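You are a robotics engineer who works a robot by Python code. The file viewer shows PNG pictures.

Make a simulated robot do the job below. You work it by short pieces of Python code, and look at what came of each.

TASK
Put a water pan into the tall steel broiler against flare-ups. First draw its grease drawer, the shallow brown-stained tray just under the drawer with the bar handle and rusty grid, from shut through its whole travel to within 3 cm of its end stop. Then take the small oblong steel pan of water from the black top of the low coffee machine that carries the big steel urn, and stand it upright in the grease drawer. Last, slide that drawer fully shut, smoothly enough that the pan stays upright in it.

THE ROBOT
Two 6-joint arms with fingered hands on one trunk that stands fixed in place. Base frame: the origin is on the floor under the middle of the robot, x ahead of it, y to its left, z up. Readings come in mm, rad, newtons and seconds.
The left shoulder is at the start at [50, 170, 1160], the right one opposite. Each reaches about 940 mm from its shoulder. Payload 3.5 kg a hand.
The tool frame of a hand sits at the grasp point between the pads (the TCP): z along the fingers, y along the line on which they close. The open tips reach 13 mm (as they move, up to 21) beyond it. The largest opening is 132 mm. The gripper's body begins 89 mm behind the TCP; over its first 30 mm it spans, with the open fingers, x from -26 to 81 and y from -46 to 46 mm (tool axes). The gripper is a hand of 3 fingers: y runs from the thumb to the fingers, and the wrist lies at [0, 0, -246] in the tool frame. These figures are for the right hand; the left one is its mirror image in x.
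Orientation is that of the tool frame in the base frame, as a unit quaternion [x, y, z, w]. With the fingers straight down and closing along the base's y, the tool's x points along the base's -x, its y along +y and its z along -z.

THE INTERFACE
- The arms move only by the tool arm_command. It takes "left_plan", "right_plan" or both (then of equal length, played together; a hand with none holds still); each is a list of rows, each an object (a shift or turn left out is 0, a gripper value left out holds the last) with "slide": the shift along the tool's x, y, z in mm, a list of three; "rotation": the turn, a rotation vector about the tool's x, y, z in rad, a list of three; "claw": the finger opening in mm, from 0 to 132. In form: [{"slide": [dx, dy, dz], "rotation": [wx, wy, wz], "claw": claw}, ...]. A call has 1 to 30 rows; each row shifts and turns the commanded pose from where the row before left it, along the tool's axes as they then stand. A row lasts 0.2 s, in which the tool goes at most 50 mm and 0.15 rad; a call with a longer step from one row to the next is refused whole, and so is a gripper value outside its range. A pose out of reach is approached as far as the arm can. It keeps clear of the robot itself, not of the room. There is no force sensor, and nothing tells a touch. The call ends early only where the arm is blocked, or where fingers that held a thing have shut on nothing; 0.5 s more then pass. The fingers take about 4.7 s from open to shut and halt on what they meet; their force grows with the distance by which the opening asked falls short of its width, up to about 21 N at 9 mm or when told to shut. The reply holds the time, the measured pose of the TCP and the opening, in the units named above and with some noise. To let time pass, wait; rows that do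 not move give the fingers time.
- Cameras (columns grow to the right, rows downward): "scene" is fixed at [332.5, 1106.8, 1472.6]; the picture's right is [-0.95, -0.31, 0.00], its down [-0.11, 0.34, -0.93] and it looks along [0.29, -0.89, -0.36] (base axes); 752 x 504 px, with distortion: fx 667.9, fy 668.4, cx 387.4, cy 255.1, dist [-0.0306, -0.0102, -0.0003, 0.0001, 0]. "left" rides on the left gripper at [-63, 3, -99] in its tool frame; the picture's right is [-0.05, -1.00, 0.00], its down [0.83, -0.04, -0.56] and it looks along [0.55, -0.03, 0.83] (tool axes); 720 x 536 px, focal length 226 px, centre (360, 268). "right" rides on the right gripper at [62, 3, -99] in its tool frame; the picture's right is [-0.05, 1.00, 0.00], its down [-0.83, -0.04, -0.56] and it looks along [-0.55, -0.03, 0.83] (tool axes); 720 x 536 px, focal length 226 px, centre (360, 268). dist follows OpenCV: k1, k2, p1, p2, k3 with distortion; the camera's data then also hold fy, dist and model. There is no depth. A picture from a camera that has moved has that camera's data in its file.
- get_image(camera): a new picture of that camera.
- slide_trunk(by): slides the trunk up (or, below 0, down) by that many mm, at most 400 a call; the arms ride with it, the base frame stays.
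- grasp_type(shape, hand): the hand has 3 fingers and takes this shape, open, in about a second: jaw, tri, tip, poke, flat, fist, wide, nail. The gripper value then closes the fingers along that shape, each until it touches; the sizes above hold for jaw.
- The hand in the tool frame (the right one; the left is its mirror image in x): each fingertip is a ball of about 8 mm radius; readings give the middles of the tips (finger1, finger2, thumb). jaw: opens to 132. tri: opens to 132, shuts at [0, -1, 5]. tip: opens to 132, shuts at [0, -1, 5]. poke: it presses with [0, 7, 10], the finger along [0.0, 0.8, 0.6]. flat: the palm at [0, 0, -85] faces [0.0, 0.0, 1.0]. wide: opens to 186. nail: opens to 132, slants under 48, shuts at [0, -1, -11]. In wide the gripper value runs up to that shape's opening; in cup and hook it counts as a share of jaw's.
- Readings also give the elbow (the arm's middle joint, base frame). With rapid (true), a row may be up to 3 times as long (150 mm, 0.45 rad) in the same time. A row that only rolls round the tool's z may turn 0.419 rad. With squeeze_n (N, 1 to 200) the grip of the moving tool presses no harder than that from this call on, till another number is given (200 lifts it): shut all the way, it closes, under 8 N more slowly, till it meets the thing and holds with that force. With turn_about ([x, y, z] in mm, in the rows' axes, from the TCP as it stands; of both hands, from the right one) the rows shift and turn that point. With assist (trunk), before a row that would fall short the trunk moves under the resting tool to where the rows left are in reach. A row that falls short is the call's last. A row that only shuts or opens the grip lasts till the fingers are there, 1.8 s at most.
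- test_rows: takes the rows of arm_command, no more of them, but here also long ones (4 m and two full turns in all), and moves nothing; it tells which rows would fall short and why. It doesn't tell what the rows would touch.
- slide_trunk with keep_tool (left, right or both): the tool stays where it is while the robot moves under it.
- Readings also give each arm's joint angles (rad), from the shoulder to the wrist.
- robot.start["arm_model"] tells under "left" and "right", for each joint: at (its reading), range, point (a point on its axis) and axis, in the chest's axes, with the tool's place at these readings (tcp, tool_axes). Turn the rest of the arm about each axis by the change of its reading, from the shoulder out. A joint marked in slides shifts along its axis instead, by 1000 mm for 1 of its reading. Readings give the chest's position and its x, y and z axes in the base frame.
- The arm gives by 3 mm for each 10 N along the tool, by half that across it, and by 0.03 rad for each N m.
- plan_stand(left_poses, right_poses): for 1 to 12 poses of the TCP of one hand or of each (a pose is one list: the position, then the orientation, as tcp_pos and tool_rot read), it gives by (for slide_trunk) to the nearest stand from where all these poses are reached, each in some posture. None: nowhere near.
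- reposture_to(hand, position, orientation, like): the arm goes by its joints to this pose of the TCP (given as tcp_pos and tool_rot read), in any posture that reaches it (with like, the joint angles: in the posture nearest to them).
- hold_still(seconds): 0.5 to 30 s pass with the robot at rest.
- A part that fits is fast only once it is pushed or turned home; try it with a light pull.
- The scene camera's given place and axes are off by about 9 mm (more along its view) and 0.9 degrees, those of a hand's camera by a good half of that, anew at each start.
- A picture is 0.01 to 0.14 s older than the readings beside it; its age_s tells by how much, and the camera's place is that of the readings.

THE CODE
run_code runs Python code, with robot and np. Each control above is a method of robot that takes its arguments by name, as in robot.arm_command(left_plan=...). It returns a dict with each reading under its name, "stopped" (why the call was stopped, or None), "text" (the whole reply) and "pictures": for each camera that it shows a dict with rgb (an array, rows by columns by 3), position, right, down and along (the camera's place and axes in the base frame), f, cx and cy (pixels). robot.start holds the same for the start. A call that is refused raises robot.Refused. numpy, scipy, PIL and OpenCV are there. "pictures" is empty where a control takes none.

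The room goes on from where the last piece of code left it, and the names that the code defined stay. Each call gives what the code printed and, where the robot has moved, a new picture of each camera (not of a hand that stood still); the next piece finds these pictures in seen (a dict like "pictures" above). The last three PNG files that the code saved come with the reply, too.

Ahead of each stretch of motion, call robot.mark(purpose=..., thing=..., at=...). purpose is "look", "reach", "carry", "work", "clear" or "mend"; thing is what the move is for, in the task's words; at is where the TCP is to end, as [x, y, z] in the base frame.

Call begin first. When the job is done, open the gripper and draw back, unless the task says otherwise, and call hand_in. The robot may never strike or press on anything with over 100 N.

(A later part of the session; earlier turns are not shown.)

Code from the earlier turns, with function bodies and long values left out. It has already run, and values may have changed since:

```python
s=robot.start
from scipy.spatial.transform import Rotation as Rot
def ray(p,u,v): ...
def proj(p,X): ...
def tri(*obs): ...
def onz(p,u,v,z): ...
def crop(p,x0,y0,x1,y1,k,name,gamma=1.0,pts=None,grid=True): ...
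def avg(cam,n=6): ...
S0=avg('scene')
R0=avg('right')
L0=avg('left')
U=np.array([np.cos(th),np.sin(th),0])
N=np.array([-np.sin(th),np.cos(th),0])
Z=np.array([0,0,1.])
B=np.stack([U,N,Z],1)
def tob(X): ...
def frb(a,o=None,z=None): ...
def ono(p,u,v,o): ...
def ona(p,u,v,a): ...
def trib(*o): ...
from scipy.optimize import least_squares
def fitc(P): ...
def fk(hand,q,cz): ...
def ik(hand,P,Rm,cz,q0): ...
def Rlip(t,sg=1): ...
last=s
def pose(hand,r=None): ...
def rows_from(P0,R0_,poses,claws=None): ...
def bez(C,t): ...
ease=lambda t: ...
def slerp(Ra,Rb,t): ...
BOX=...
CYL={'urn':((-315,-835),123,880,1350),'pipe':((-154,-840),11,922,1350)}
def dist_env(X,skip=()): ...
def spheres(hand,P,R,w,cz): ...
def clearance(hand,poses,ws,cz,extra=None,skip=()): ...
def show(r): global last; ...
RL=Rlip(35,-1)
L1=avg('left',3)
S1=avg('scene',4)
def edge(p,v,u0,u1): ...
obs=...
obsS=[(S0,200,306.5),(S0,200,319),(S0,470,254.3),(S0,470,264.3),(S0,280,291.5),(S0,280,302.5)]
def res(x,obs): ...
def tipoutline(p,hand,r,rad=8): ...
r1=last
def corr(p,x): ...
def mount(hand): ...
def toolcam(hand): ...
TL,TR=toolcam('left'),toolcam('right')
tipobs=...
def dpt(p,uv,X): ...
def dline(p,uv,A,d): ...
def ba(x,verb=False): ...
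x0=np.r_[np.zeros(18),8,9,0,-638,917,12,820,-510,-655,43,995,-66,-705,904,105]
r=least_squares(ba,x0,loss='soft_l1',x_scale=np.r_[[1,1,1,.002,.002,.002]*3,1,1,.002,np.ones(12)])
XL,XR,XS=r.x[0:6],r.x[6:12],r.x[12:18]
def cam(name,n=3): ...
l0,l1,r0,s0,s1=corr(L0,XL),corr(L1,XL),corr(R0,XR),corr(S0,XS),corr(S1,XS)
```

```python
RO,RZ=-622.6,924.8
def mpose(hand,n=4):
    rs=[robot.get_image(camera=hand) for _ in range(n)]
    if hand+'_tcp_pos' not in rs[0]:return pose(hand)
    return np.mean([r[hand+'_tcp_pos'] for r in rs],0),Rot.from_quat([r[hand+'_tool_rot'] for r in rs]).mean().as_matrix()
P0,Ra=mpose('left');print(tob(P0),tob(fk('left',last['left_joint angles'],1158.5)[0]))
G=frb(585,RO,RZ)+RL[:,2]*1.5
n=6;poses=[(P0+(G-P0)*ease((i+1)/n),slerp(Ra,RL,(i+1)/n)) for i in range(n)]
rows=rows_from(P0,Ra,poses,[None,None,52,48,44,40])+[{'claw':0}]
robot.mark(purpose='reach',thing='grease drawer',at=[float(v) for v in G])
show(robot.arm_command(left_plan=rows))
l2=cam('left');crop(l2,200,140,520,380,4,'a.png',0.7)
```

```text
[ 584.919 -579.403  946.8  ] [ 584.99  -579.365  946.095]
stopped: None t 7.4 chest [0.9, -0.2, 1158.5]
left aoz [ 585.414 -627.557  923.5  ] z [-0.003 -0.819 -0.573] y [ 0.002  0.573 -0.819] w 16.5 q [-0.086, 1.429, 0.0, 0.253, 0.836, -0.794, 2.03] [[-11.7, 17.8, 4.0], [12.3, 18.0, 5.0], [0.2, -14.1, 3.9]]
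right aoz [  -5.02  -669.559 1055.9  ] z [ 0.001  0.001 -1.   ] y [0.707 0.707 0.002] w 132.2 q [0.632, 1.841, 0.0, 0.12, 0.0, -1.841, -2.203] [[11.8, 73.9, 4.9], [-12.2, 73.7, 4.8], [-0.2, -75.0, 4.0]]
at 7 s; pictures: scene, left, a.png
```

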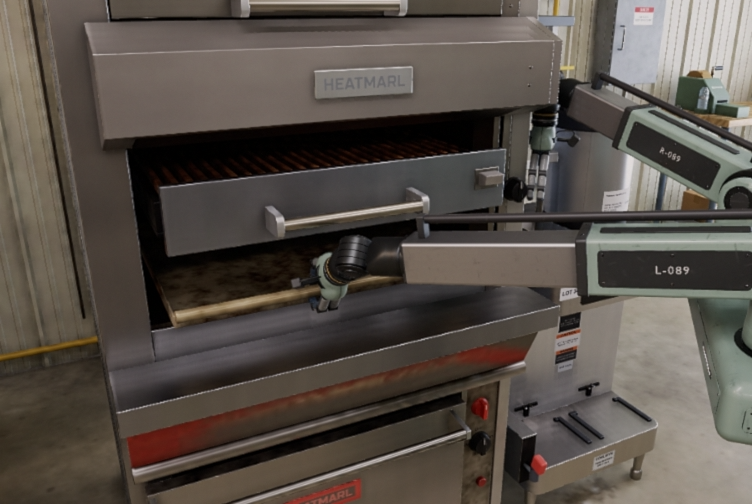

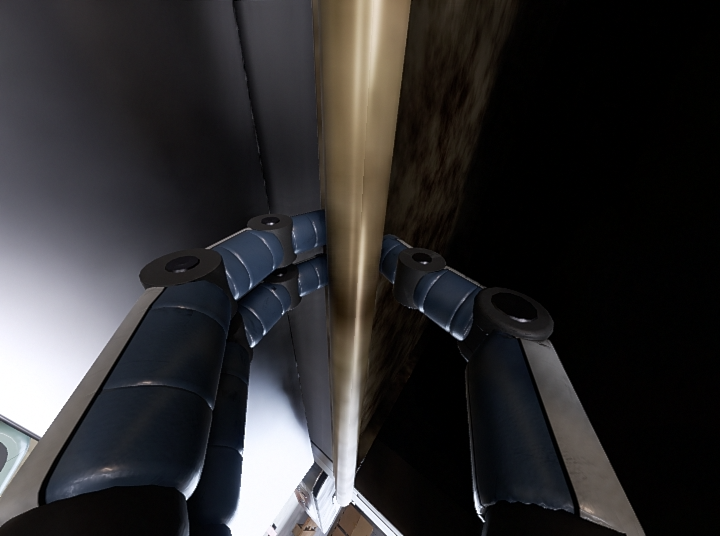

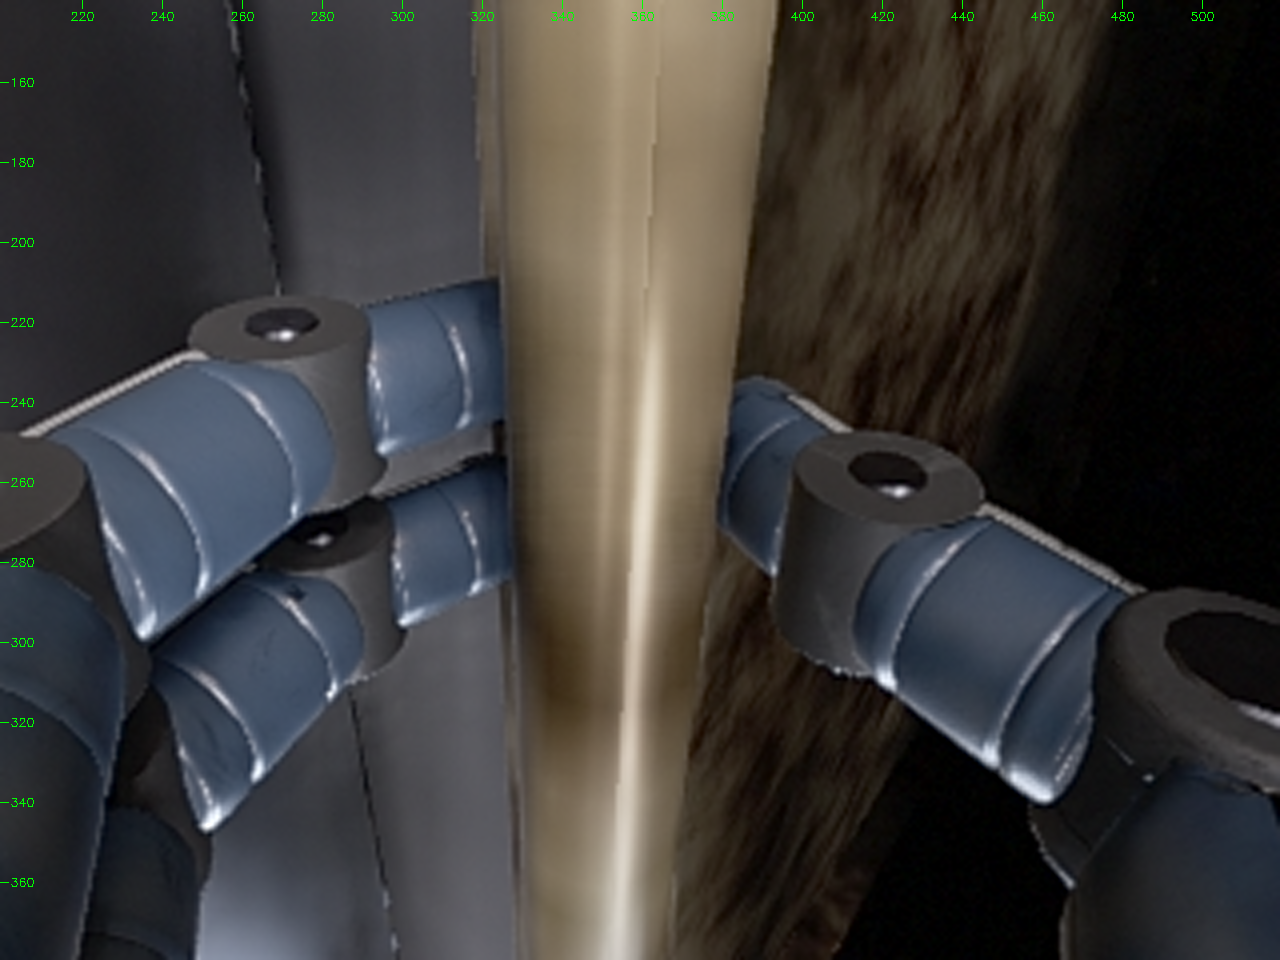

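```python
grip0=pose('left')[0].copy();pulled=0
def pull(ds):
    global pulled
    rows=[{'slide':[float(v) for v in RL.T@(N*d)]} for d in ds]
    r=robot.arm_command(left_plan=rows);pulled+=sum(ds)
    global last;last=r
    m=tob(pose('left')[0]-grip0);print('cmd',pulled,'meas',m,'lag',round(pulled-m[1],1),'w',r['left_width'],r['left_fingertips'],r['stopped'],r['chest position']);return r,pulled-m[1]
robot.mark(purpose='work',thing='grease drawer',at=[float(v) for v in grip0+N*160])
pull([4,9,14,18,20,20,20,18,15,11,7,4])
l3=cam('left',6);s3=cam('scene',6);crop(l3,0,0,720,536,2,'a.png',0.4);crop(s3,100,180,560,420,3,'b.png',0.5)
```

```text
cmd 160 meas [ -0.849 159.665  -1.   ] lag 0.3 w 16.2 [[-11.7, 17.8, 4.0], [12.3, 18.0, 5.0], [0.2, -14.1, 3.9]] None [0.8, 0.0, 1158.5]
at 10 s; pictures: scene, left, a.png, b.png
```

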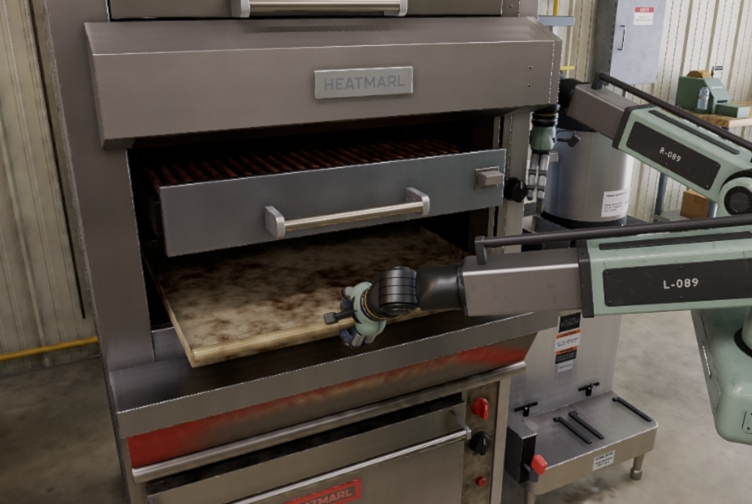

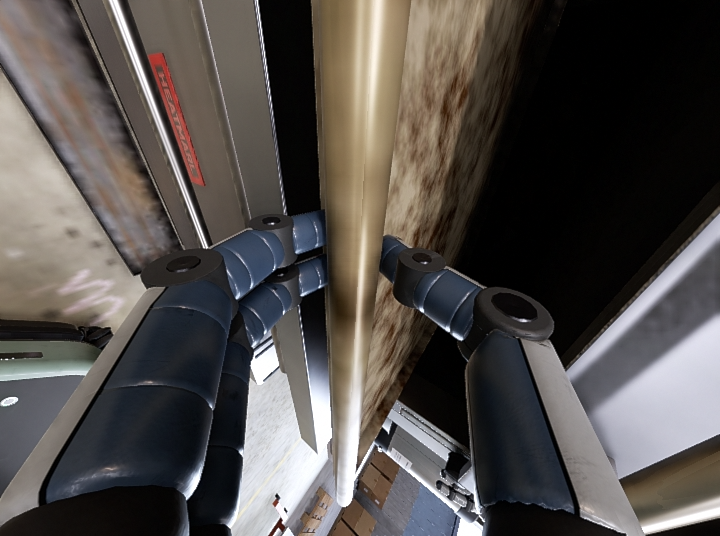

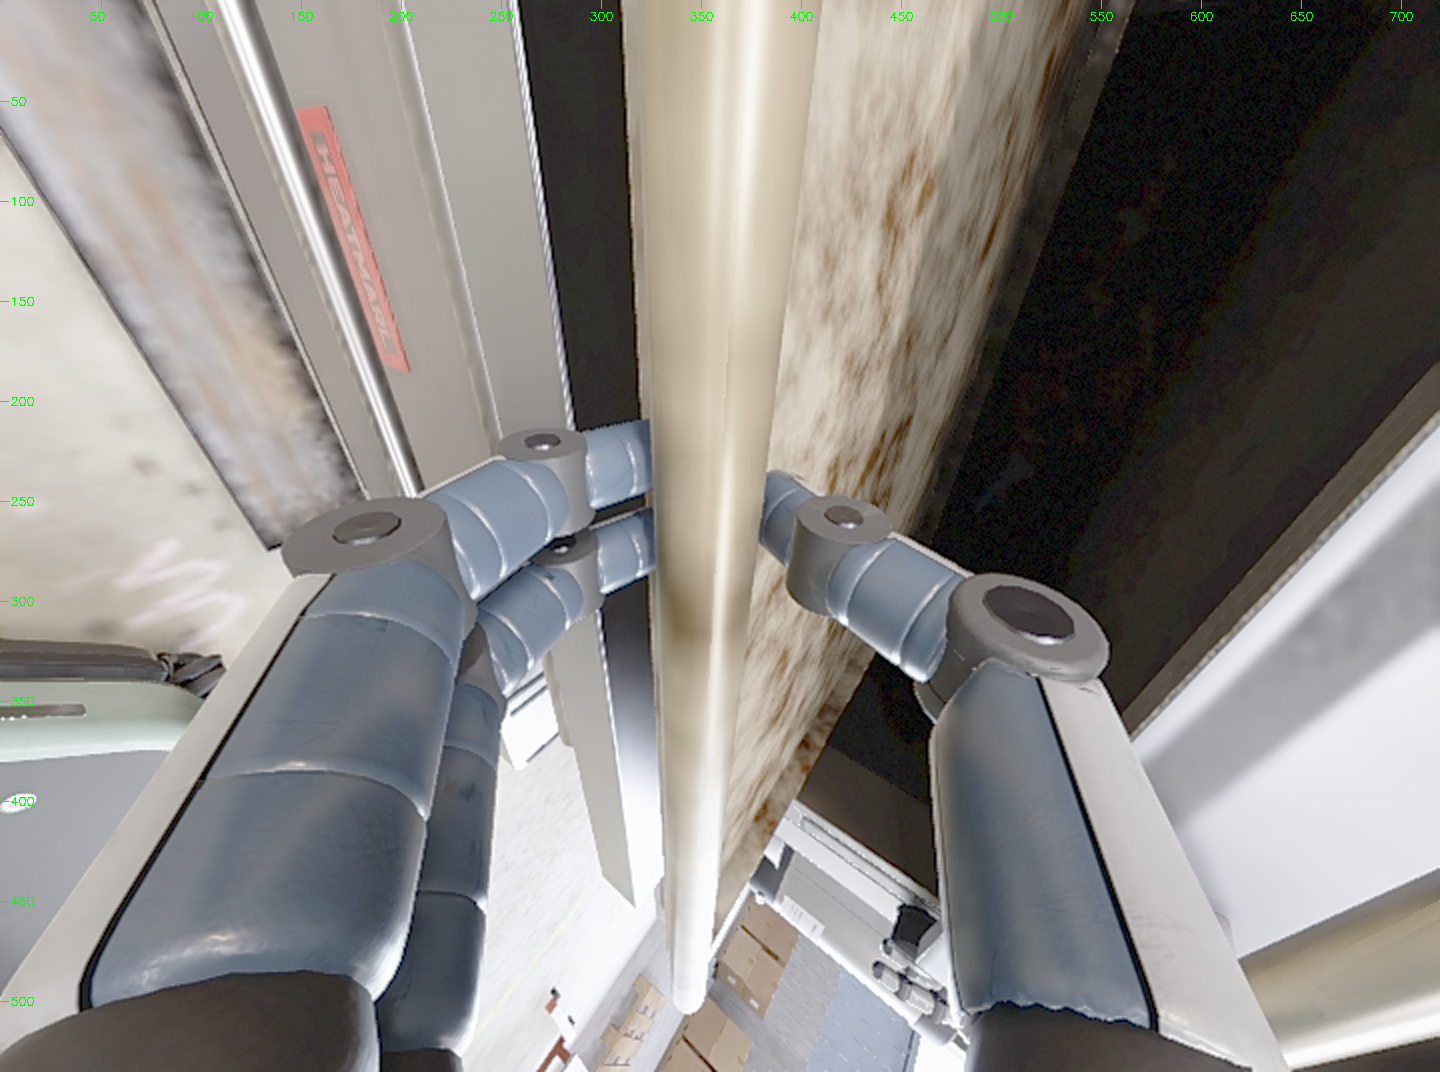

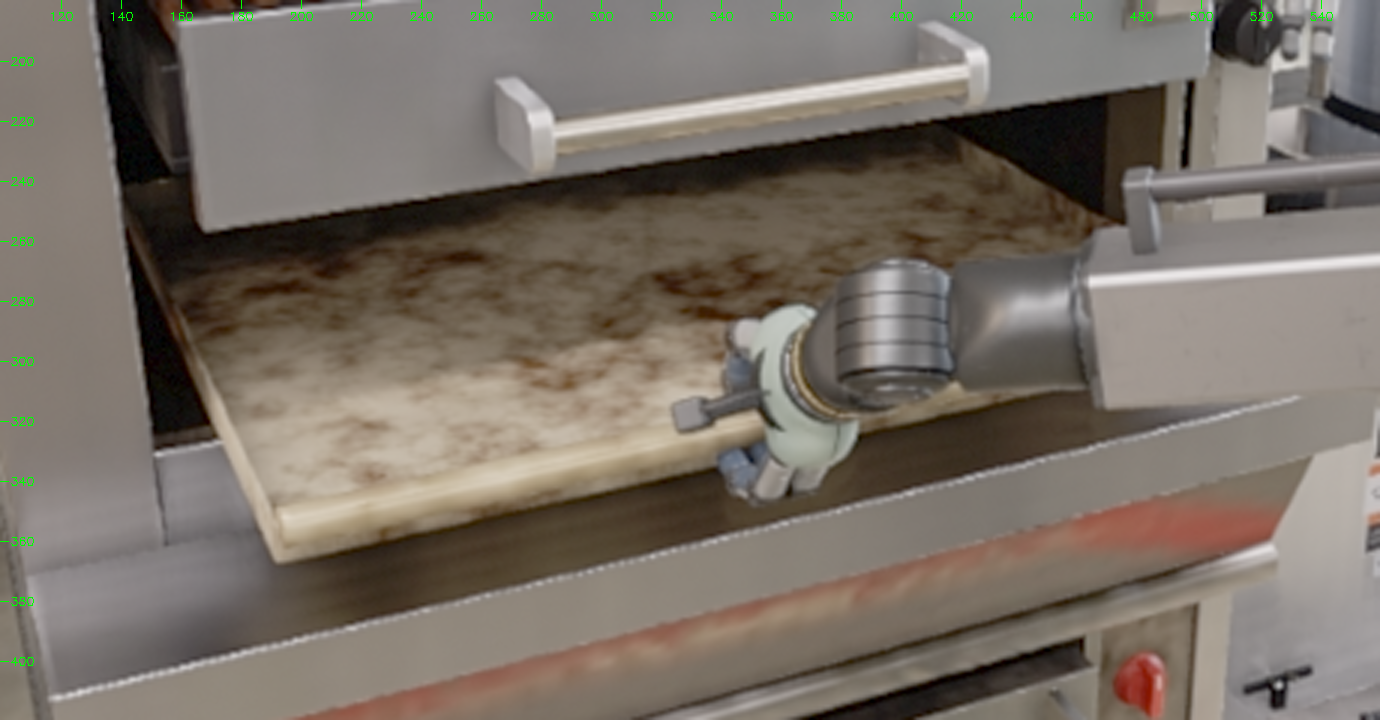

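```python
for z in(920,925,930):print(z,tob(onz(s3,150,240.5,z)),tob(onz(l3,567,3,z)),tob(onz(l3,465,272,z)))
print('floor back',tob(onz(l3,548,3,900)),tob(onz(l3,548,3,897)))
print(ono(s3,194,354,RO+160))
```

```text
920 [  838.687 -1098.702   920.   ] [  852.974 -1194.744   920.   ] [  193.838 -1166.828   920.   ]
925 [  840.322 -1083.785   925.   ] [  832.531 -1117.36    925.   ] [  236.921 -1092.135   925.   ]
930 [  841.957 -1068.867   930.   ] [  812.087 -1039.977   930.   ] [  280.005 -1017.442   930.   ]
floor back [  820.999 -1060.825   900.   ] [  828.517 -1088.747   897.   ]
[ 863.285 -462.6    926.877]
at 10 s; pictures: none, as the robot has not moved
```

```python
robot.mark(purpose='work',thing='grease drawer',at=[float(v) for v in grip0+N*400])
r,lag=pull([6,12,15,15,12])
while lag<3.5 and r['stopped'] is None and abs(r['left_width']-16.3)<2 and pulled<460:
    r,lag=pull([10,10])
print(r['time'])
```

```text
cmd 220 meas [ -0.566 219.486  -1.4  ] lag 0.5 w 16.1 [[-11.7, 17.8, 4.0], [12.3, 18.0, 5.0], [0.2, -14.1, 3.9]] None [0.8, 0.2, 1158.5]
cmd 240 meas [ -0.    239.568  -0.9  ] lag 0.4 w 16.1 [[-11.7, 17.8, 4.0], [12.3, 18.0, 5.0], [0.2, -14.1, 3.9]] None [0.5, 0.1, 1158.6]
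cmd 260 meas [ -0.566 260.215  -2.1  ] lag -0.2 w 16.1 [[-11.7, 17.8, 4.0], [12.3, 18.0, 5.0], [0.2, -14.1, 3.9]] None [0.5, 0.2, 1158.5]
cmd 280 meas [ -1.768 280.651  -0.6  ] lag -0.7 w 16.1 [[-11.7, 17.8, 4.0], [12.3, 18.0, 5.0], [0.2, -14.1, 3.9]] None [0.6, 0.1, 1158.5]
cmd 300 meas [ -0.283 300.662  -1.6  ] lag -0.7 w 16.1 [[-11.7, 17.8, 4.0], [12.3, 18.0, 5.0], [0.2, -14.1, 3.9]] None [0.4, 0.0, 1158.5]
cmd 320 meas [  0.424 318.905  -0.2  ] lag 1.1 w 16.1 [[-11.7, 17.8, 4.0], [12.3, 18.0, 5.0], [0.2, -14.1, 3.9]] None [0.3, 0.0, 1158.5]
cmd 340 meas [ -0.283 338.846  -1.5  ] lag 1.2 w 16.1 [[-11.7, 17.8, 4.0], [12.3, 18.0, 5.0], [0.2, -14.1, 3.9]] None [0.4, 0.1, 1158.5]
cmd 360 meas [ -1.202 360.554  -0.7  ] lag -0.6 w 16.0 [[-11.6, 17.6, 5.3], [12.5, 16.9, 5.0], [0.2, -14.1, 3.9]] None [0.2, 0.0, 1158.5]
cmd 380 meas [ -0.071 381.201  -2.3  ] lag -1.2 w 16.0 [[-11.6, 17.6, 5.3], [12.5, 16.9, 5.0], [0.2, -14.1, 3.9]] None [0.7, 0.5, 1158.4]
cmd 400 meas [  0.071 387.707  -4.2  ] lag 12.3 w 13.9 [[-11.9, 12.5, 3.7], [12.2, 12.6, 4.0], [0.2, -21.3, 5.8]] None [2.8, -1.6, 1159.2]
19.4
at 19 s; pictures: scene, left
```

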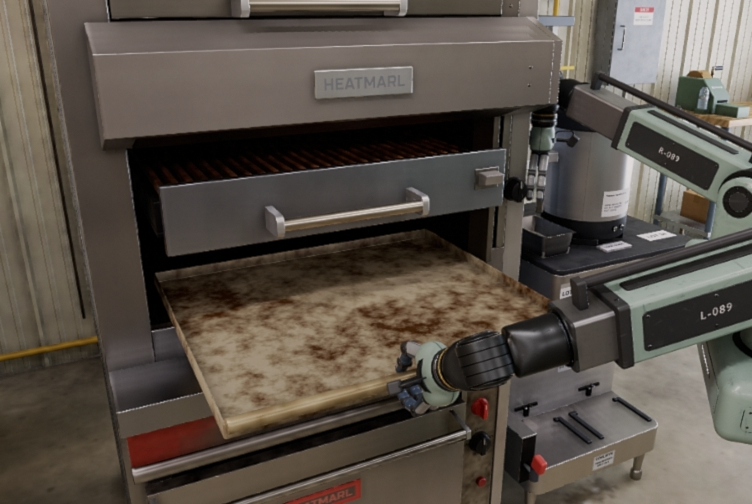

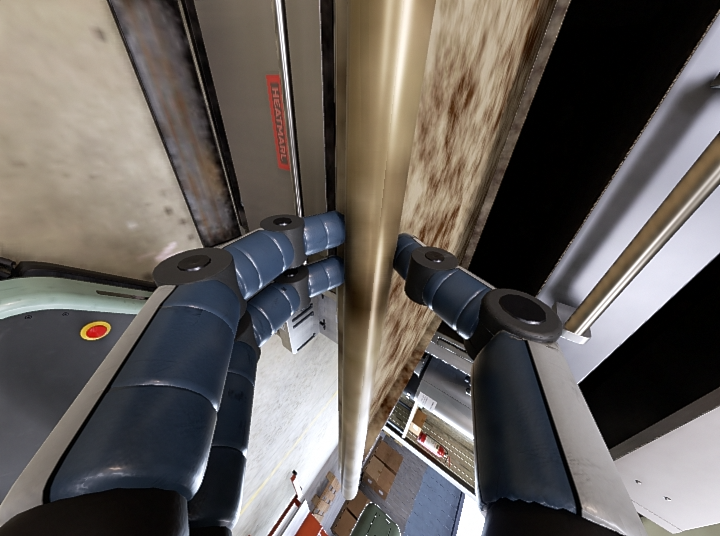

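```python
s4=cam('scene',2)
robot.mark(purpose='work',thing='grease drawer',at=[float(v) for v in grip0+N*383])
r,lag=pull([-9,-8]);show(r)
s5=cam('scene',5);l5=cam('left')
crop(s4,190,390,270,460,10,'a.png',0.7,proj(s4,[frb(864,RO+d,RZ) for d in(360,370,380,390,400)]))
crop(s5,190,390,270,460,10,'b.png',0.7,proj(s4,[frb(864,RO+d,RZ) for d in(360,370,380,390,400)]))
crop(s5,490,110,690,300,6,'c.png',0.6)
```

```text
cmd 383 meas [ -0.636 387.141   1.5  ] lag -4.1 w 16.9 [[-12.8, 14.4, 2.7], [12.3, 14.3, 2.9], [-0.1, -20.2, 5.7]] None [-0.5, 0.9, 1160.4]
stopped: None t 20.4 chest [-0.5, 0.9, 1160.4]
left aoz [ 584.777 -240.416  925.   ] z [-0.    -0.819 -0.573] y [ 0.001  0.573 -0.819] w 16.9 q [0.503, 1.365, 0.0, 0.037, 0.991, -1.225, 1.557] [[-12.8, 14.4, 2.7], [12.3, 14.3, 2.9], [-0.1, -20.2, 5.7]]
right aoz [  -5.798 -669.489 1058.1  ] z [ 0.001  0.001 -1.   ] y [0.707 0.707 0.002] w 132.2 q [0.634, 1.84, 0.0, 0.12, 0.0, -1.841, -2.203] [[11.8, 73.9, 4.9], [-12.2, 73.7, 4.8], [-0.2, -75.0, 4.0]]
at 20 s; pictures: scene, left, a.png, b.png, c.png
```

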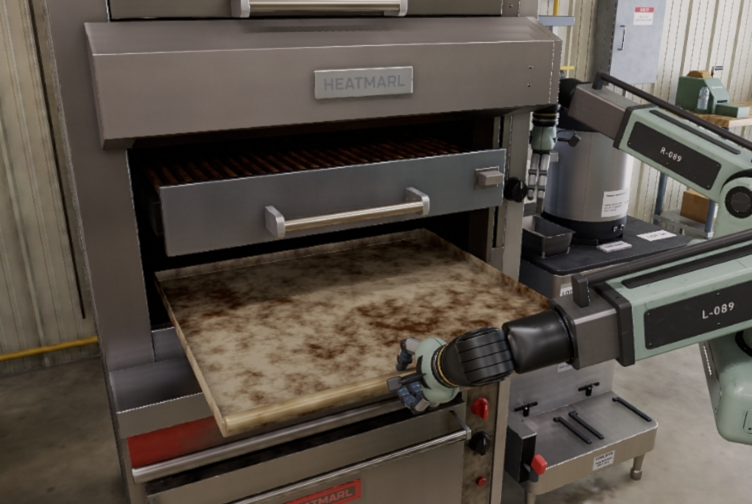

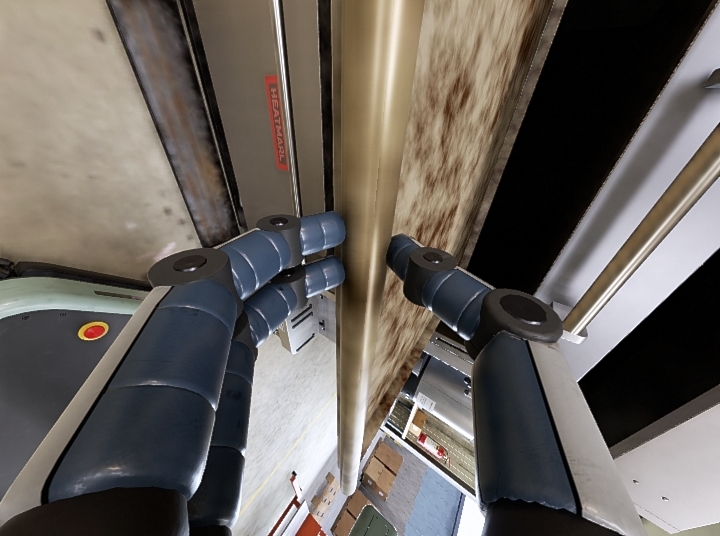

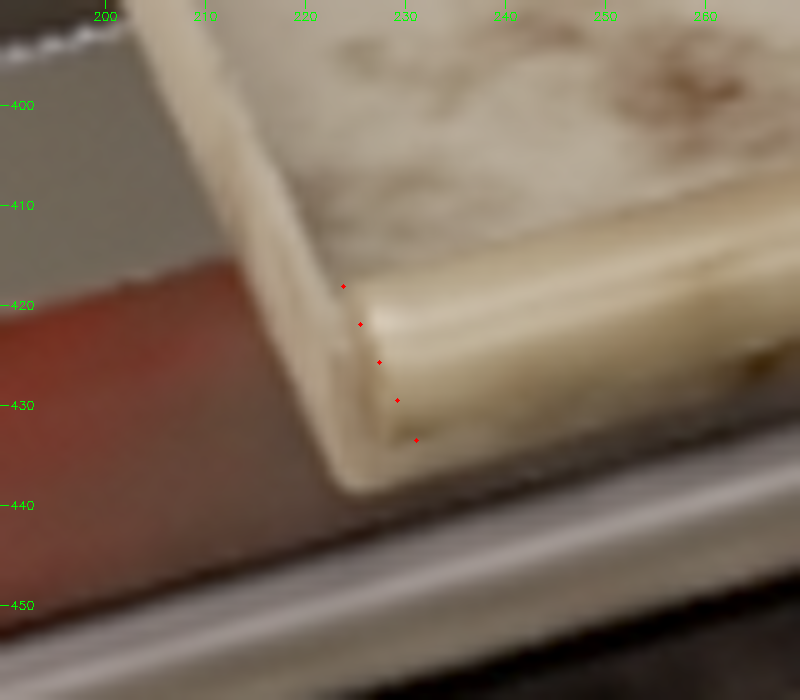

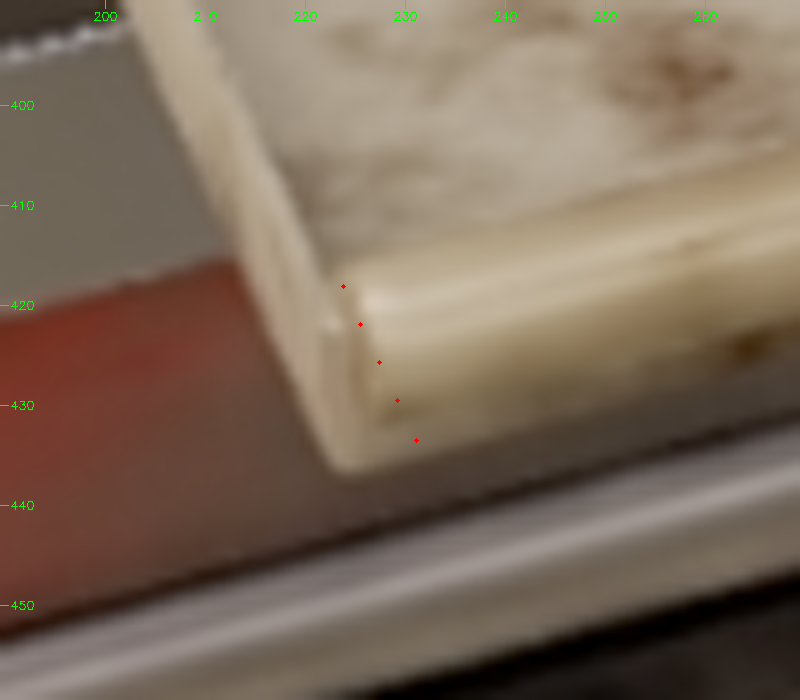

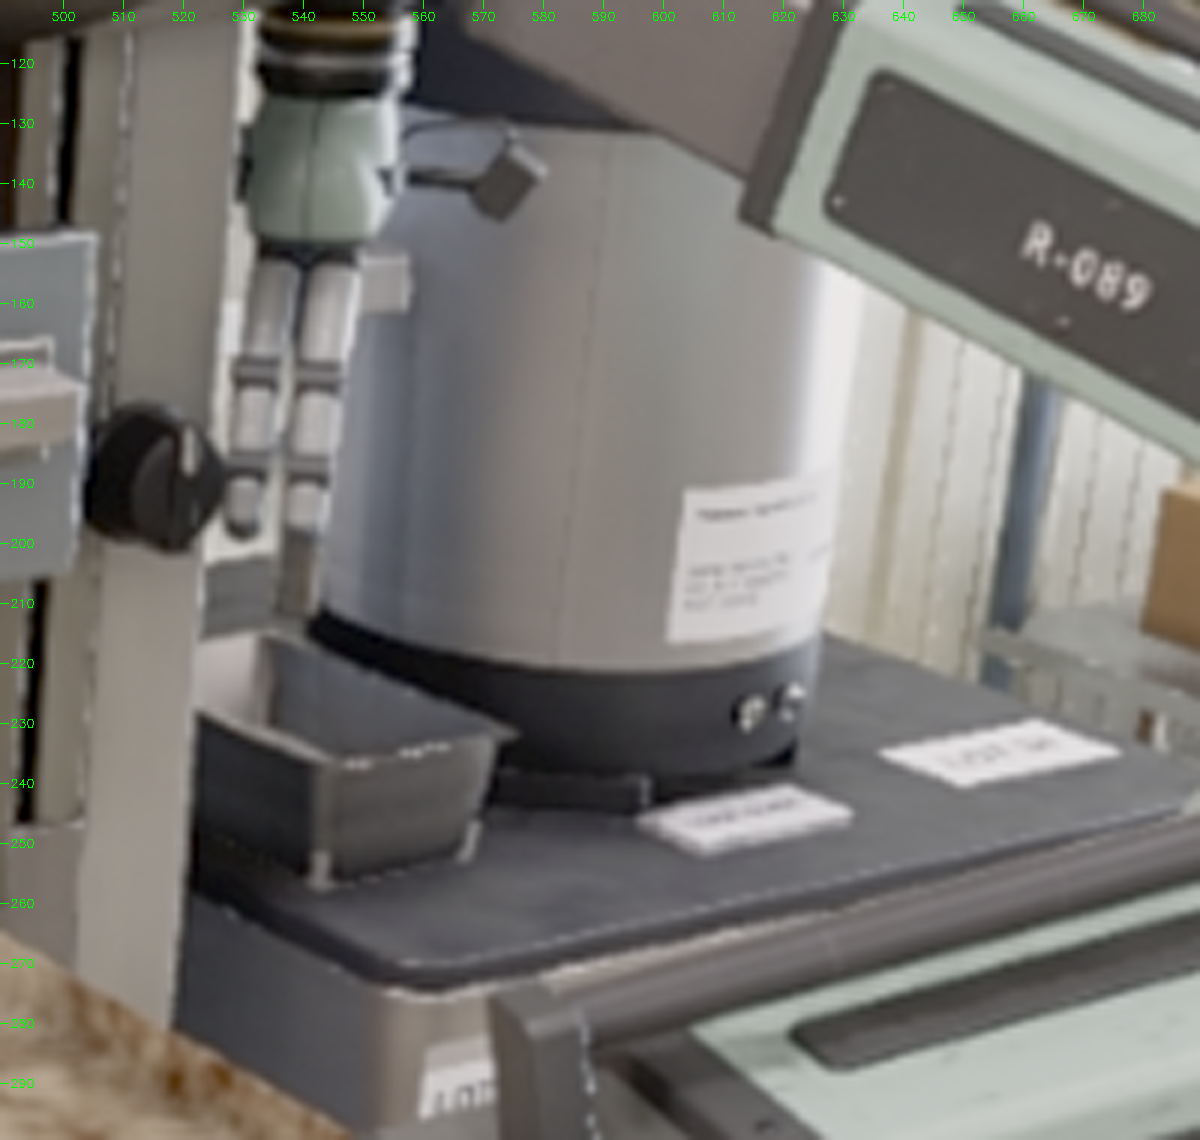

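```python
print('trunk front corners',tri((s0,718,432),(l0,263,441)),tri((s0,706,362),(l0,326,461)),frb(188,RO+378+11,0))
ptsR=[(43,0),(65,28),(85,61),(105,98),(118,135),(122,165),(117,192),(100,212)];ptsS=[(545,211),(555,215.5),(570,219.3),(590,221.3),(610,220),(622,216.5)]
def f(x):
    o=[np.linalg.norm(tob(onz(r0,*uv,x[3]))[:2]-x[:2])-x[2] for uv in ptsR]+[(np.linalg.norm(tob(onz(s5,*uv,x[3]))[:2]-x[:2])-x[2])/4 for uv in ptsS]
    for p,uv in[(s5,(543.3,205)),(s5,(627.5,205)),(r0,(95,215)),(r0,(0,250))]:o.append(abs(dline(p,uv,frb(x[0],x[1],0),Z))-x[2])
    return o
r=least_squares(f,[-315,-835,122,912]);print('urn',r.x,r.fun)
print('bracket',trib((s5,557,162),(r0,12,261)),'cap',ono(s5,590,131,-740))
for uv in[(293,172),(190.5,87.5),(145,209),(150,229),(204,259),(241,249)]:print(uv,tob(onz(r0,*uv,908)))
print('inner',[tob(onz(r0,*uv,906)) for uv in[(170,162),(240,134),(262,205),(180,240)]])
print('pan bottom',trib((s5,543,257.5),(r0,291,162)),trib((s5,567,253),(r0,221,108)))
for z in(860,870,880,890):print('water',z,[tob(onz(r0,*uv,z)) for uv in[(200,155),(200,227)]])
crop(l5,400,320,490,460,8,'a.png',0.7)
```

```text
trunk front corners (array([148.955, 293.615, 952.527]), [2.0, 2.0]) (array([152.544, 155.534, 982.846]), [1.1, 1.1]) [298.116 -32.244   0.   ]
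urn [-312.54  -829.593  117.729  918.384] [ 0.408  0.535 -1.067 -0.794 -0.772 -0.378  0.566  1.799  0.329  0.39   0.911  0.8   -0.314 -0.586 -5.051  0.452  2.17   1.751]
bracket (array([-111.4  , -732.482, 1094.727]), [1.5, 1.5]) cap [-220.287 -740.    1162.162]
(293, 172) [ -67.262 -703.716  908.   ]
(190.5, 87.5) [-172.925 -704.319  908.   ]
(145, 209) [-172.795 -852.197  908.   ]
(150, 229) [-161.446 -875.56   908.   ]
(204, 259) [ -96.152 -874.62   908.   ]
(241, 249) [ -66.478 -827.75   908.   ]
inner [array([-168.099, -781.523,  906.   ]), array([-125.077, -709.189,  906.   ]), array([ -74.599, -758.76 ,  906.   ]), array([-129.869, -868.632,  906.   ])]
pan bottom (array([ -80.276, -715.282,  847.235]), [0.2, 0.2]) (array([-170.968, -722.957,  841.777]), [1.9, 1.9])
water 860 [array([-165.128, -778.064,  860.   ]), array([-130.174, -872.274,  860.   ])]
water 870 [array([-161.253, -772.842,  870.   ]), array([-127.451, -863.946,  870.   ])]
water 880 [array([-157.378, -767.621,  880.   ]), array([-124.728, -855.618,  880.   ])]
water 890 [array([-153.503, -762.399,  890.   ]), array([-122.006, -847.291,  890.   ])]
at 20 s; pictures: a.png
```

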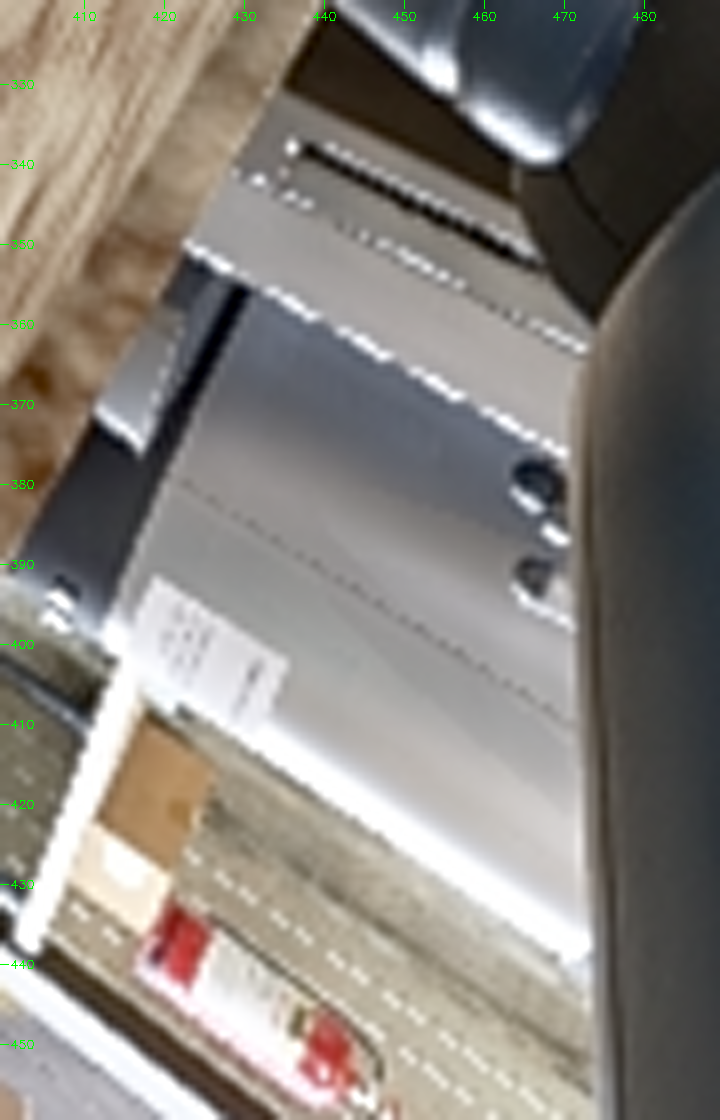

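```python
tl,tr=corr(TL,XL),corr(TR,XR)
def onx(p,u,v,x):
    c,d=ray(p,u,v);return c+d*(x-c[0])/d[0]
print('L132 thumb PIP c/outer',onx(tl,575,326,-11),onx(tl,620,345,-11),'DIP',onx(tl,541,268,-10),onx(tl,570,275,-10),'DIP inner',onx(tl,515,262,-10))
print('R132 thumb PIP c/outer',onx(tr,196,311,11),onx(tr,164,323,11),'DIP',onx(tr,209,267,10),onx(tr,186,272,10))
print('L55 thumb PIP',onx(tl,568,327,-11),onx(tl,614,347,-11),'DIP',onx(tl,470,264,-10),onx(tl,495,269,-10))
print('L132 finger PIP',onx(tl,104,280,-23),onx(tl,51,294,-23),'DIP',onx(tl,158,225,-22),onx(tl,130,229,-22))
print('L55 finger PIP',onx(tl,134,275,-23),onx(tl,85,288,-23),'DIP',onx(tl,228,223,-22),onx(tl,203,226,-22))
for a in(-195,-180,-165):print(ona(s5,557,152,a),ona(s5,549,162,a))
```

```text
L132 thumb PIP c/outer [-11.    -58.599 -48.323] [-11.    -65.402 -54.172] DIP [-10.    -70.313 -17.9  ] [-10.    -78.587 -21.953] DIP inner [-10.    -62.225 -14.214]
R132 thumb PIP c/outer [ 11.    -56.028 -49.187] [ 11.    -63.819 -54.397] DIP [ 10.    -69.132 -18.59 ] [ 10.    -77.981 -22.017]
L55 thumb PIP [-11.    -56.308 -48.773] [-11.    -63.215 -54.843] DIP [-10.    -42.861 -17.156] [-10.    -51.236 -19.974]
L132 finger PIP [-23.     55.781 -51.135] [-23.     61.445 -56.116] DIP [-22.     67.131 -20.286] [-22.     73.019 -24.124]
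L55 finger PIP [-23.     51.187 -48.959] [-23.     57.016 -53.961] DIP [-22.     46.24  -16.147] [-22.     52.919 -19.494]
[-195.    -828.786 1092.894] [-195.    -857.456 1059.581]
[-180.    -811.785 1097.574] [-180.    -840.101 1064.673]
[-165.    -794.784 1102.254] [-165.    -822.746 1069.765]
at 20 s; pictures: none, as the robot has not moved
```

```python
BOX.update({'shelf':([43,-660,760],[995,-504,828]),'upper':([158,-900,1055],[870,-585,1184]),'lever':([58,-660,1043],[115,-608,1102]),'latch':([172,-600,1098],[235,-565,1145]),
 'coffee':([-620,-1100,700],[-50,-610,846]),'tray':([186,-880,895],[866,-238,928]),'hood':([40,-700,1265],[950,-570,1450])})
CYL.update({'urn':((-312.5,-830),119,850,1160),'cap':((-312.5,-830),128,1160,1300),'pipe':((-157,-838),12,922,1110)})
def Rpan(t,yaw=0):
    t=np.radians(t);z=-Z*np.cos(t)-N*np.sin(t);y=U;return Rot.from_rotvec(Z*np.radians(yaw)).as_matrix()@np.stack([np.cross(y,z),y,z],1)
def panpts(Rg,Pg,c=(-120,-790),zr=908,zb=845):
    pts=[]
    for t in np.linspace(-1,1,15):
        for sg in(-1,1):
            pts+=[(53*sg,86*t,zr),(53*t,86*sg,zr),(46*sg,78*t,zb),(46*t,78*sg,zb)]
    return [Rg.T@(frb(c[0]+a,c[1]+o,z)-Pg) for a,o,z in pts]
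SH=tob([50,-170,0])
for t in(5,8,10,12):
  for cz in(1040,1020,1000,980):
    Rg=Rpan(t);E=panpts(Rg,frb(-120,-788,896))
    for rad in range(380,440,2):
        yaw=14;P=frb(SH[0]+rad*np.sin(np.radians(yaw)),SH[1]-rad*np.cos(np.radians(yaw)),997)
        q=ik('right',P,Rpan(t,yaw),cz,[.5,2,0,.02,0,-1.9,-1.57])
        if q[3]>0.004 and q[5]>-1.98:break
    ps=[(frb(SH[0]+rad*np.sin(np.radians(y)),SH[1]-rad*np.cos(np.radians(y)),997),Rpan(t,y)) for y in range(0,40,2)]
    print(t,cz,rad,q,{k:v[0] for k,v in clearance('right',ps,[106]*20,cz,E).items()})
```

```text
5 1040 394 [ 0.542  2.066  0.     0.004  0.    -1.979 -1.572] {'frame_r': 26, 'sill': 71, 'upper': 47, 'hood': 15, 'lever': 34, 'latch': 65, 'tray': 18}
5 1020 432 [ 0.542  2.065  0.     0.047  0.    -1.978 -1.571] {'frame_r': -8, 'sill': 59, 'upper': 37, 'hood': -18, 'lever': 16, 'latch': 27, 'tray': 18}
5 1000 438 [ 0.542  2.096  0.     0.062  0.    -2.009 -1.571] {'frame_r': -14, 'sill': 59, 'upper': 31, 'hood': -21, 'lever': 11, 'latch': 21, 'tray': 18}
5 980 438 [ 0.542  2.131  0.     0.072  0.    -2.044 -1.571] {'frame_r': -14, 'sill': 59, 'upper': 31, 'hood': -21, 'lever': 11, 'latch': 21, 'tray': 18}
8 1040 408 [ 0.542  2.062  0.     0.004  0.    -1.922 -1.571] {'frame_r': 12, 'sill': 64, 'upper': 46, 'hood': 14, 'lever': 34, 'latch': 57, 'tray': 18}
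8 1020 398 [ 0.542  2.114  0.     0.006  0.    -1.975 -1.571] {'frame_r': 22, 'sill': 69, 'upper': 46, 'hood': 23, 'lever': 34, 'latch': 67, 'tray': 18}
8 1000 428 [ 0.542  2.118  0.     0.042  0.    -1.978 -1.571] {'frame_r': -6, 'sill': 59, 'upper': 44, 'hood': -4, 'lever': 22, 'latch': 37, 'tray': 18}
8 980 438 [ 0.542  2.142  0.     0.061  0.    -2.003 -1.571] {'frame_r': -14, 'sill': 59, 'upper': 34, 'hood': -12, 'lever': 13, 'latch': 27, 'tray': 18}
10 1040 418 [ 0.542  2.057  0.     0.005  0.    -1.883 -1.571] {'frame_r': 3, 'sill': 61, 'upper': 46, 'hood': 13, 'lever': 34, 'latch': 52, 'tray': 18}
10 1020 406 [ 0.542  2.112  0.     0.005  0.001 -1.938 -1.571] {'frame_r': 14, 'sill': 65, 'upper': 46, 'hood': 24, 'lever': 34, 'latch': 64, 'tray': 18}
10 1000 404 [ 0.542  2.154  0.     0.013  0.001 -1.98  -1.571] {'frame_r': 16, 'sill': 66, 'upper': 46, 'hood': 26, 'lever': 34, 'latch': 66, 'tray': 18}
10 980 436 [ 0.542  2.152  0.     0.051  0.001 -1.978 -1.571] {'frame_r': -12, 'sill': 59, 'upper': 37, 'hood': -2, 'lever': 16, 'latch': 34, 'tray': 18}
12 1040 428 [ 0.542  2.052  0.     0.006  0.001 -1.843 -1.571] {'frame_r': -6, 'sill': 59, 'upper': 46, 'hood': 13, 'lever': 25, 'latch': 46, 'tray': 18}
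12 1020 416 [ 0.542  2.107  0.     0.005  0.001 -1.898 -1.571] {'frame_r': 5, 'sill': 62, 'upper': 46, 'hood': 23, 'lever': 34, 'latch': 58, 'tray': 18}
12 1000 404 [ 0.542  2.162  0.     0.006  0.001 -1.953 -1.571] {'frame_r': 16, 'sill': 66, 'upper': 46, 'hood': 35, 'lever': 34, 'latch': 70, 'tray': 18}
12 980 414 [ 0.542  2.186  0.     0.025  0.001 -1.977 -1.571] {'frame_r': 7, 'sill': 62, 'upper': 46, 'hood': 25, 'lever': 34, 'latch': 60, 'tray': 18}
at 20 s; pictures: none, as the robot has not moved
```

```python
def rodintool(p,guess):
    ob=[]
    for v,a,b in guess:
        ob+=[(edge(p,v,a-3,a+4),v),(edge(p,v,b-4,b+5),v)]
    r=least_squares(lambda x:[abs(dline(tl,uv,np.array([0,x[0],x[1]]),np.array([1.,0,0])))-11.5 for uv in ob],[0,0]);return r.x,ob
print(rodintool(l2,[(10,320,408),(100,323,398),(190,325,388)]))
print(rodintool(l5,[(10,342,422),(100,342,411),(190,342,398)]))
crop(l5,200,140,520,380,4,'a.png',0.7)
def pl(P,R):return [float(v) for v in np.r_[P,Rot.from_matrix(R).as_quat()]]
for rad in(394,398,402,408,415):
    ps=[pl(frb(SH[0]+rad*np.sin(np.radians(y)),SH[1]-rad*np.cos(np.radians(y)),997),Rpan(8,y)) for y in (5,25)]+[pl(frb(-120,-788,896),Rpan(8))]
    print(rad,robot.plan_stand(right_poses=ps)['text'])
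```

```text
(array([ 1.769, -3.986]), [(np.float64(321.5), 10), (np.float64(409.5), 10), (np.float64(320.5), 100), (np.float64(398.5), 100), (np.float64(326.5), 190), (np.float64(387.5), 190)])
(array([-3.147,  3.53 ]), [(np.float64(341.5), 10), (np.float64(423.5), 10), (np.float64(340.5), 100), (np.float64(410.5), 100), (np.float64(340.5), 190), (np.float64(397.5), 190)])
394 by: None
398 by: None
402 by: None
408 by: None
415 by: None
at 20 s; pictures: scene, a.png
```

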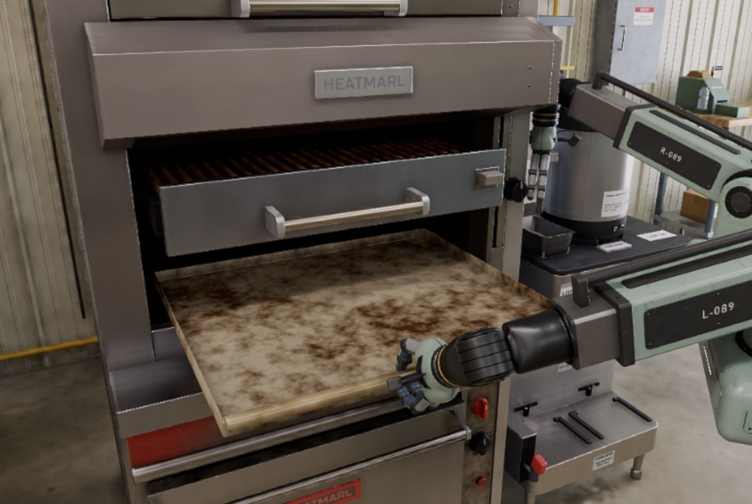

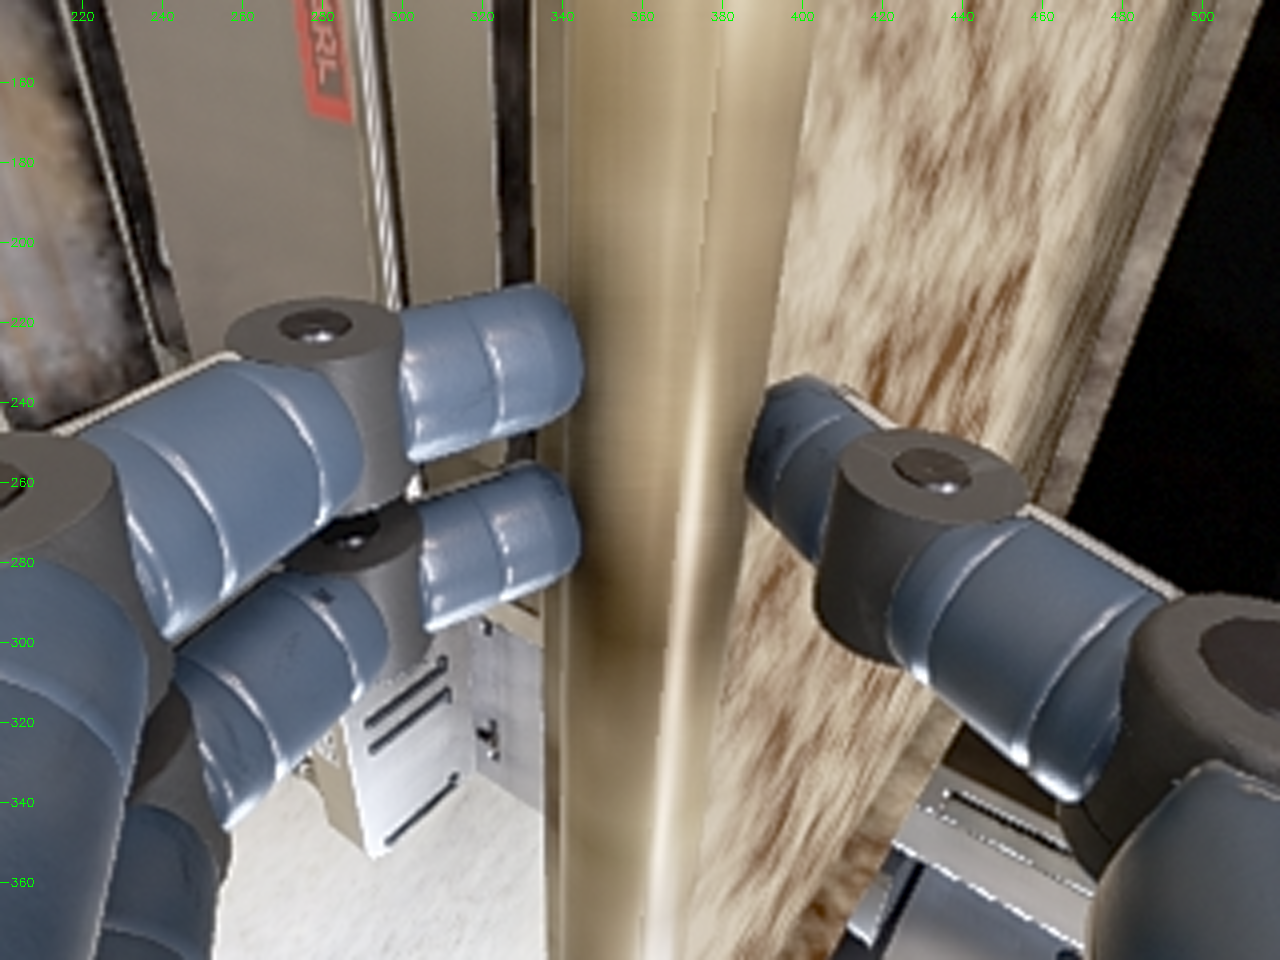

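```python
def polar(rad,y,z):return frb(SH[0]+rad*np.sin(np.radians(y)),SH[1]-rad*np.cos(np.radians(y)),z)
print('grasp',robot.plan_stand(right_poses=[pl(frb(-120,-788,896),Rpan(8))])['text'])
for rad in(400,415,430,445,460,480):print(rad,robot.plan_stand(right_poses=[pl(polar(rad,14,997),Rpan(8,14))])['text'])
P0,Ra=pose('right')
ps=[(polar(rad,14,997+140),Rpan(8,14)) for rad in[520,480,460,440,430,420,415,410,405,400,395,390,385,380,370]]
print(robot.test_rows(right_plan=rows_from(P0,Ra,ps))['text'])
ps=[(polar(rad,14,950),Rpan(8,14)) for rad in[520,500,490,480,475,470,465,460,455,450,445,440,430]]
print(robot.test_rows(right_plan=rows_from(P0,Ra,ps))['text'])
```

```text
grasp by: 0.0
400 by: None
415 by: None
430 by: -100.0
445 by: -100.0
460 by: 0.0
480 by: 0.0
right hand would fall short: row 12, 13, 14, 15 (row 12: joint 3, 5 at its end (1 is at the shoulder); short by 6.0 mm and 0.0 rad; no clear posture reaches the last pose from here; with assist the robot looks for a place from which the rows are in reach)
right fingertips at the last pose, as now bent (base frame): [[396.0, -291.0, 1129.0], [416.0, -303.0, 1133.0], [329.0, -425.0, 1132.0]]
right hand would fall short: row 10, 11, 12, 13 (row 10: joint 3 at its end (1 is at the shoulder); short by 6.0 mm and 0.0 rad; the last pose is in reach with the trunk moved by -150.0 mm; with assist the robot looks for a place from which the rows are in reach)
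right fingertips at the last pose, as now bent (base frame): [[447.0, -322.0, 942.0], [468.0, -334.0, 946.0], [381.0, -456.0, 945.0]]
at 20 s; pictures: scene
```

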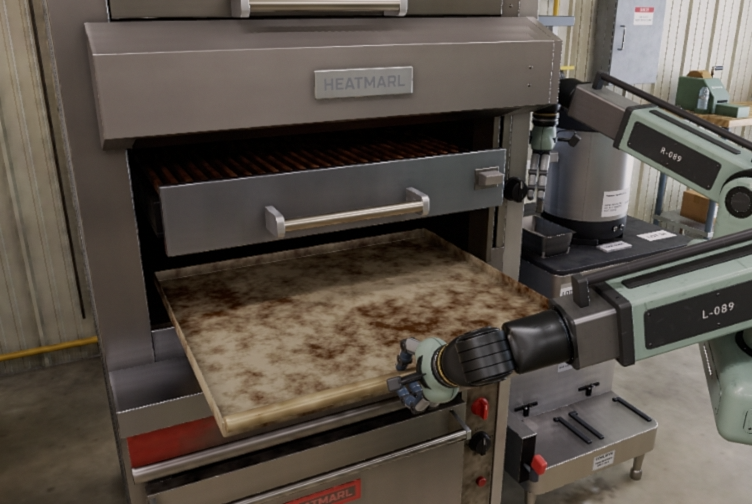

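```python
RG=Rpan(8);P0,Ra=pose('right');P1=frb(-118,-745,1058)
n=11;ts=[ease((i+1)/n) for i in range(n)]
poses=[(bez([P0,frb(-70,-660,1058),frb(-112,-700,1058),P1],t),slerp(Ra,RG,ease(i/(n-1)))) for i,t in enumerate(ts)]
rows=rows_from(P0,Ra,poses)
print(clearance('right',[(P0,Ra)],[132],1160),clearance('right',poses,[132]*n,1160))
print(max(np.linalg.norm(r['rotation']) for r in rows))
for i in range(4):print(i,clearance('right',poses[i:i+1],[132],1160))
t=robot.test_rows(right_plan=rows)['text'];print(t)
```

```text
{'frame_r': (-4, 0, 'fing'), 'hood': (-4, 0, 'arm'), 'lever': (-10, 0, 'fing')} {'frame_r': (-2, 0, 'fing'), 'hood': (-1, 0, 'arm'), 'lever': (-5, 0, 'fing'), 'urn': (18, 10, 'thumb'), 'pipe': (77, 10, 'thumb'), 'cap': (43, 10, 'thumb')}
0.11798821116147605
0 {'frame_r': (-2, 0, 'fing'), 'hood': (-1, 0, 'arm'), 'lever': (-5, 0, 'fing')}
1 {'frame_r': (6, 0, 'fing'), 'hood': (7, 0, 'arm'), 'lever': (6, 0, 'fing')}
2 {'frame_r': (13, 0, 'fing'), 'hood': (20, 0, 'arm'), 'lever': (20, 0, 'fing')}
3 {'frame_r': (22, 0, 'fing'), 'hood': (32, 0, 'arm'), 'lever': (36, 0, 'fing')}
every row is in reach
right fingertips at the last pose, as now bent (base frame): [[488.0, -550.0, 1050.0], [505.0, -567.0, 1054.0], [391.0, -663.0, 1053.0]]
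at 20 s; pictures: scene
```

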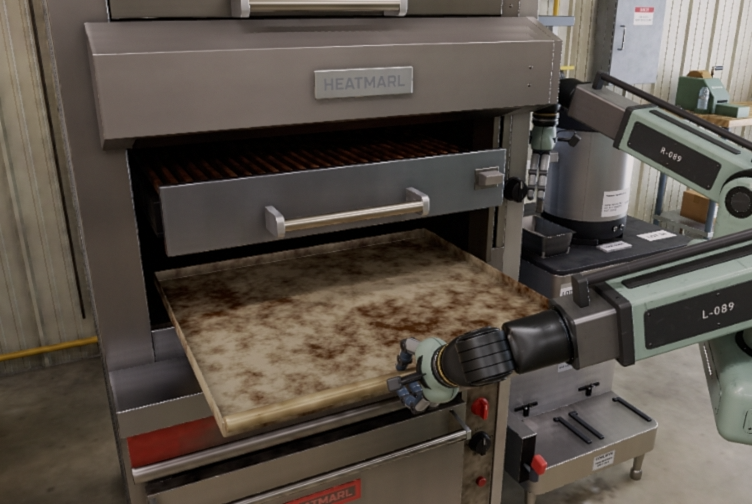

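```python
GP=frb(-120,-789,896)
robot.mark(purpose='reach',thing='small oblong steel pan of water',at=[float(v) for v in GP])
show(robot.arm_command(right_plan=rows));cmdR=(P1,RG)
r6=cam('right',4);s6=cam('scene',4)
rim=[frb(a,o,908) for a in(-67,-173) for o in(-704,-875)]
crop(r6,0,0,720,536,2,'a.png',0.6,proj(r6,rim));crop(s6,490,50,690,300,5,'b.png',0.6)
```

```text
stopped: None t 23.8 chest [-0.5, 0.6, 1160.3]
left aoz [ 584.848 -240.911  924.9  ] z [-0.    -0.819 -0.573] y [ 0.001  0.573 -0.819] w 17.0 q [0.503, 1.363, 0.0, 0.038, 0.993, -1.223, 1.557] [[-12.8, 14.4, 2.7], [12.3, 14.3, 2.9], [-0.1, -20.2, 5.7]]
right aoz [-116.885 -745.22  1056.6  ] z [ 0.002 -0.14  -0.99 ] y [ 1.    -0.     0.002] w 132.2 q [0.841, 1.819, 0.0, 0.155, 0.009, -1.679, -1.625] [[11.8, 73.9, 4.9], [-12.2, 73.7, 4.8], [-0.2, -75.0, 4.0]]
at 24 s; pictures: scene, right, a.png, b.png
```

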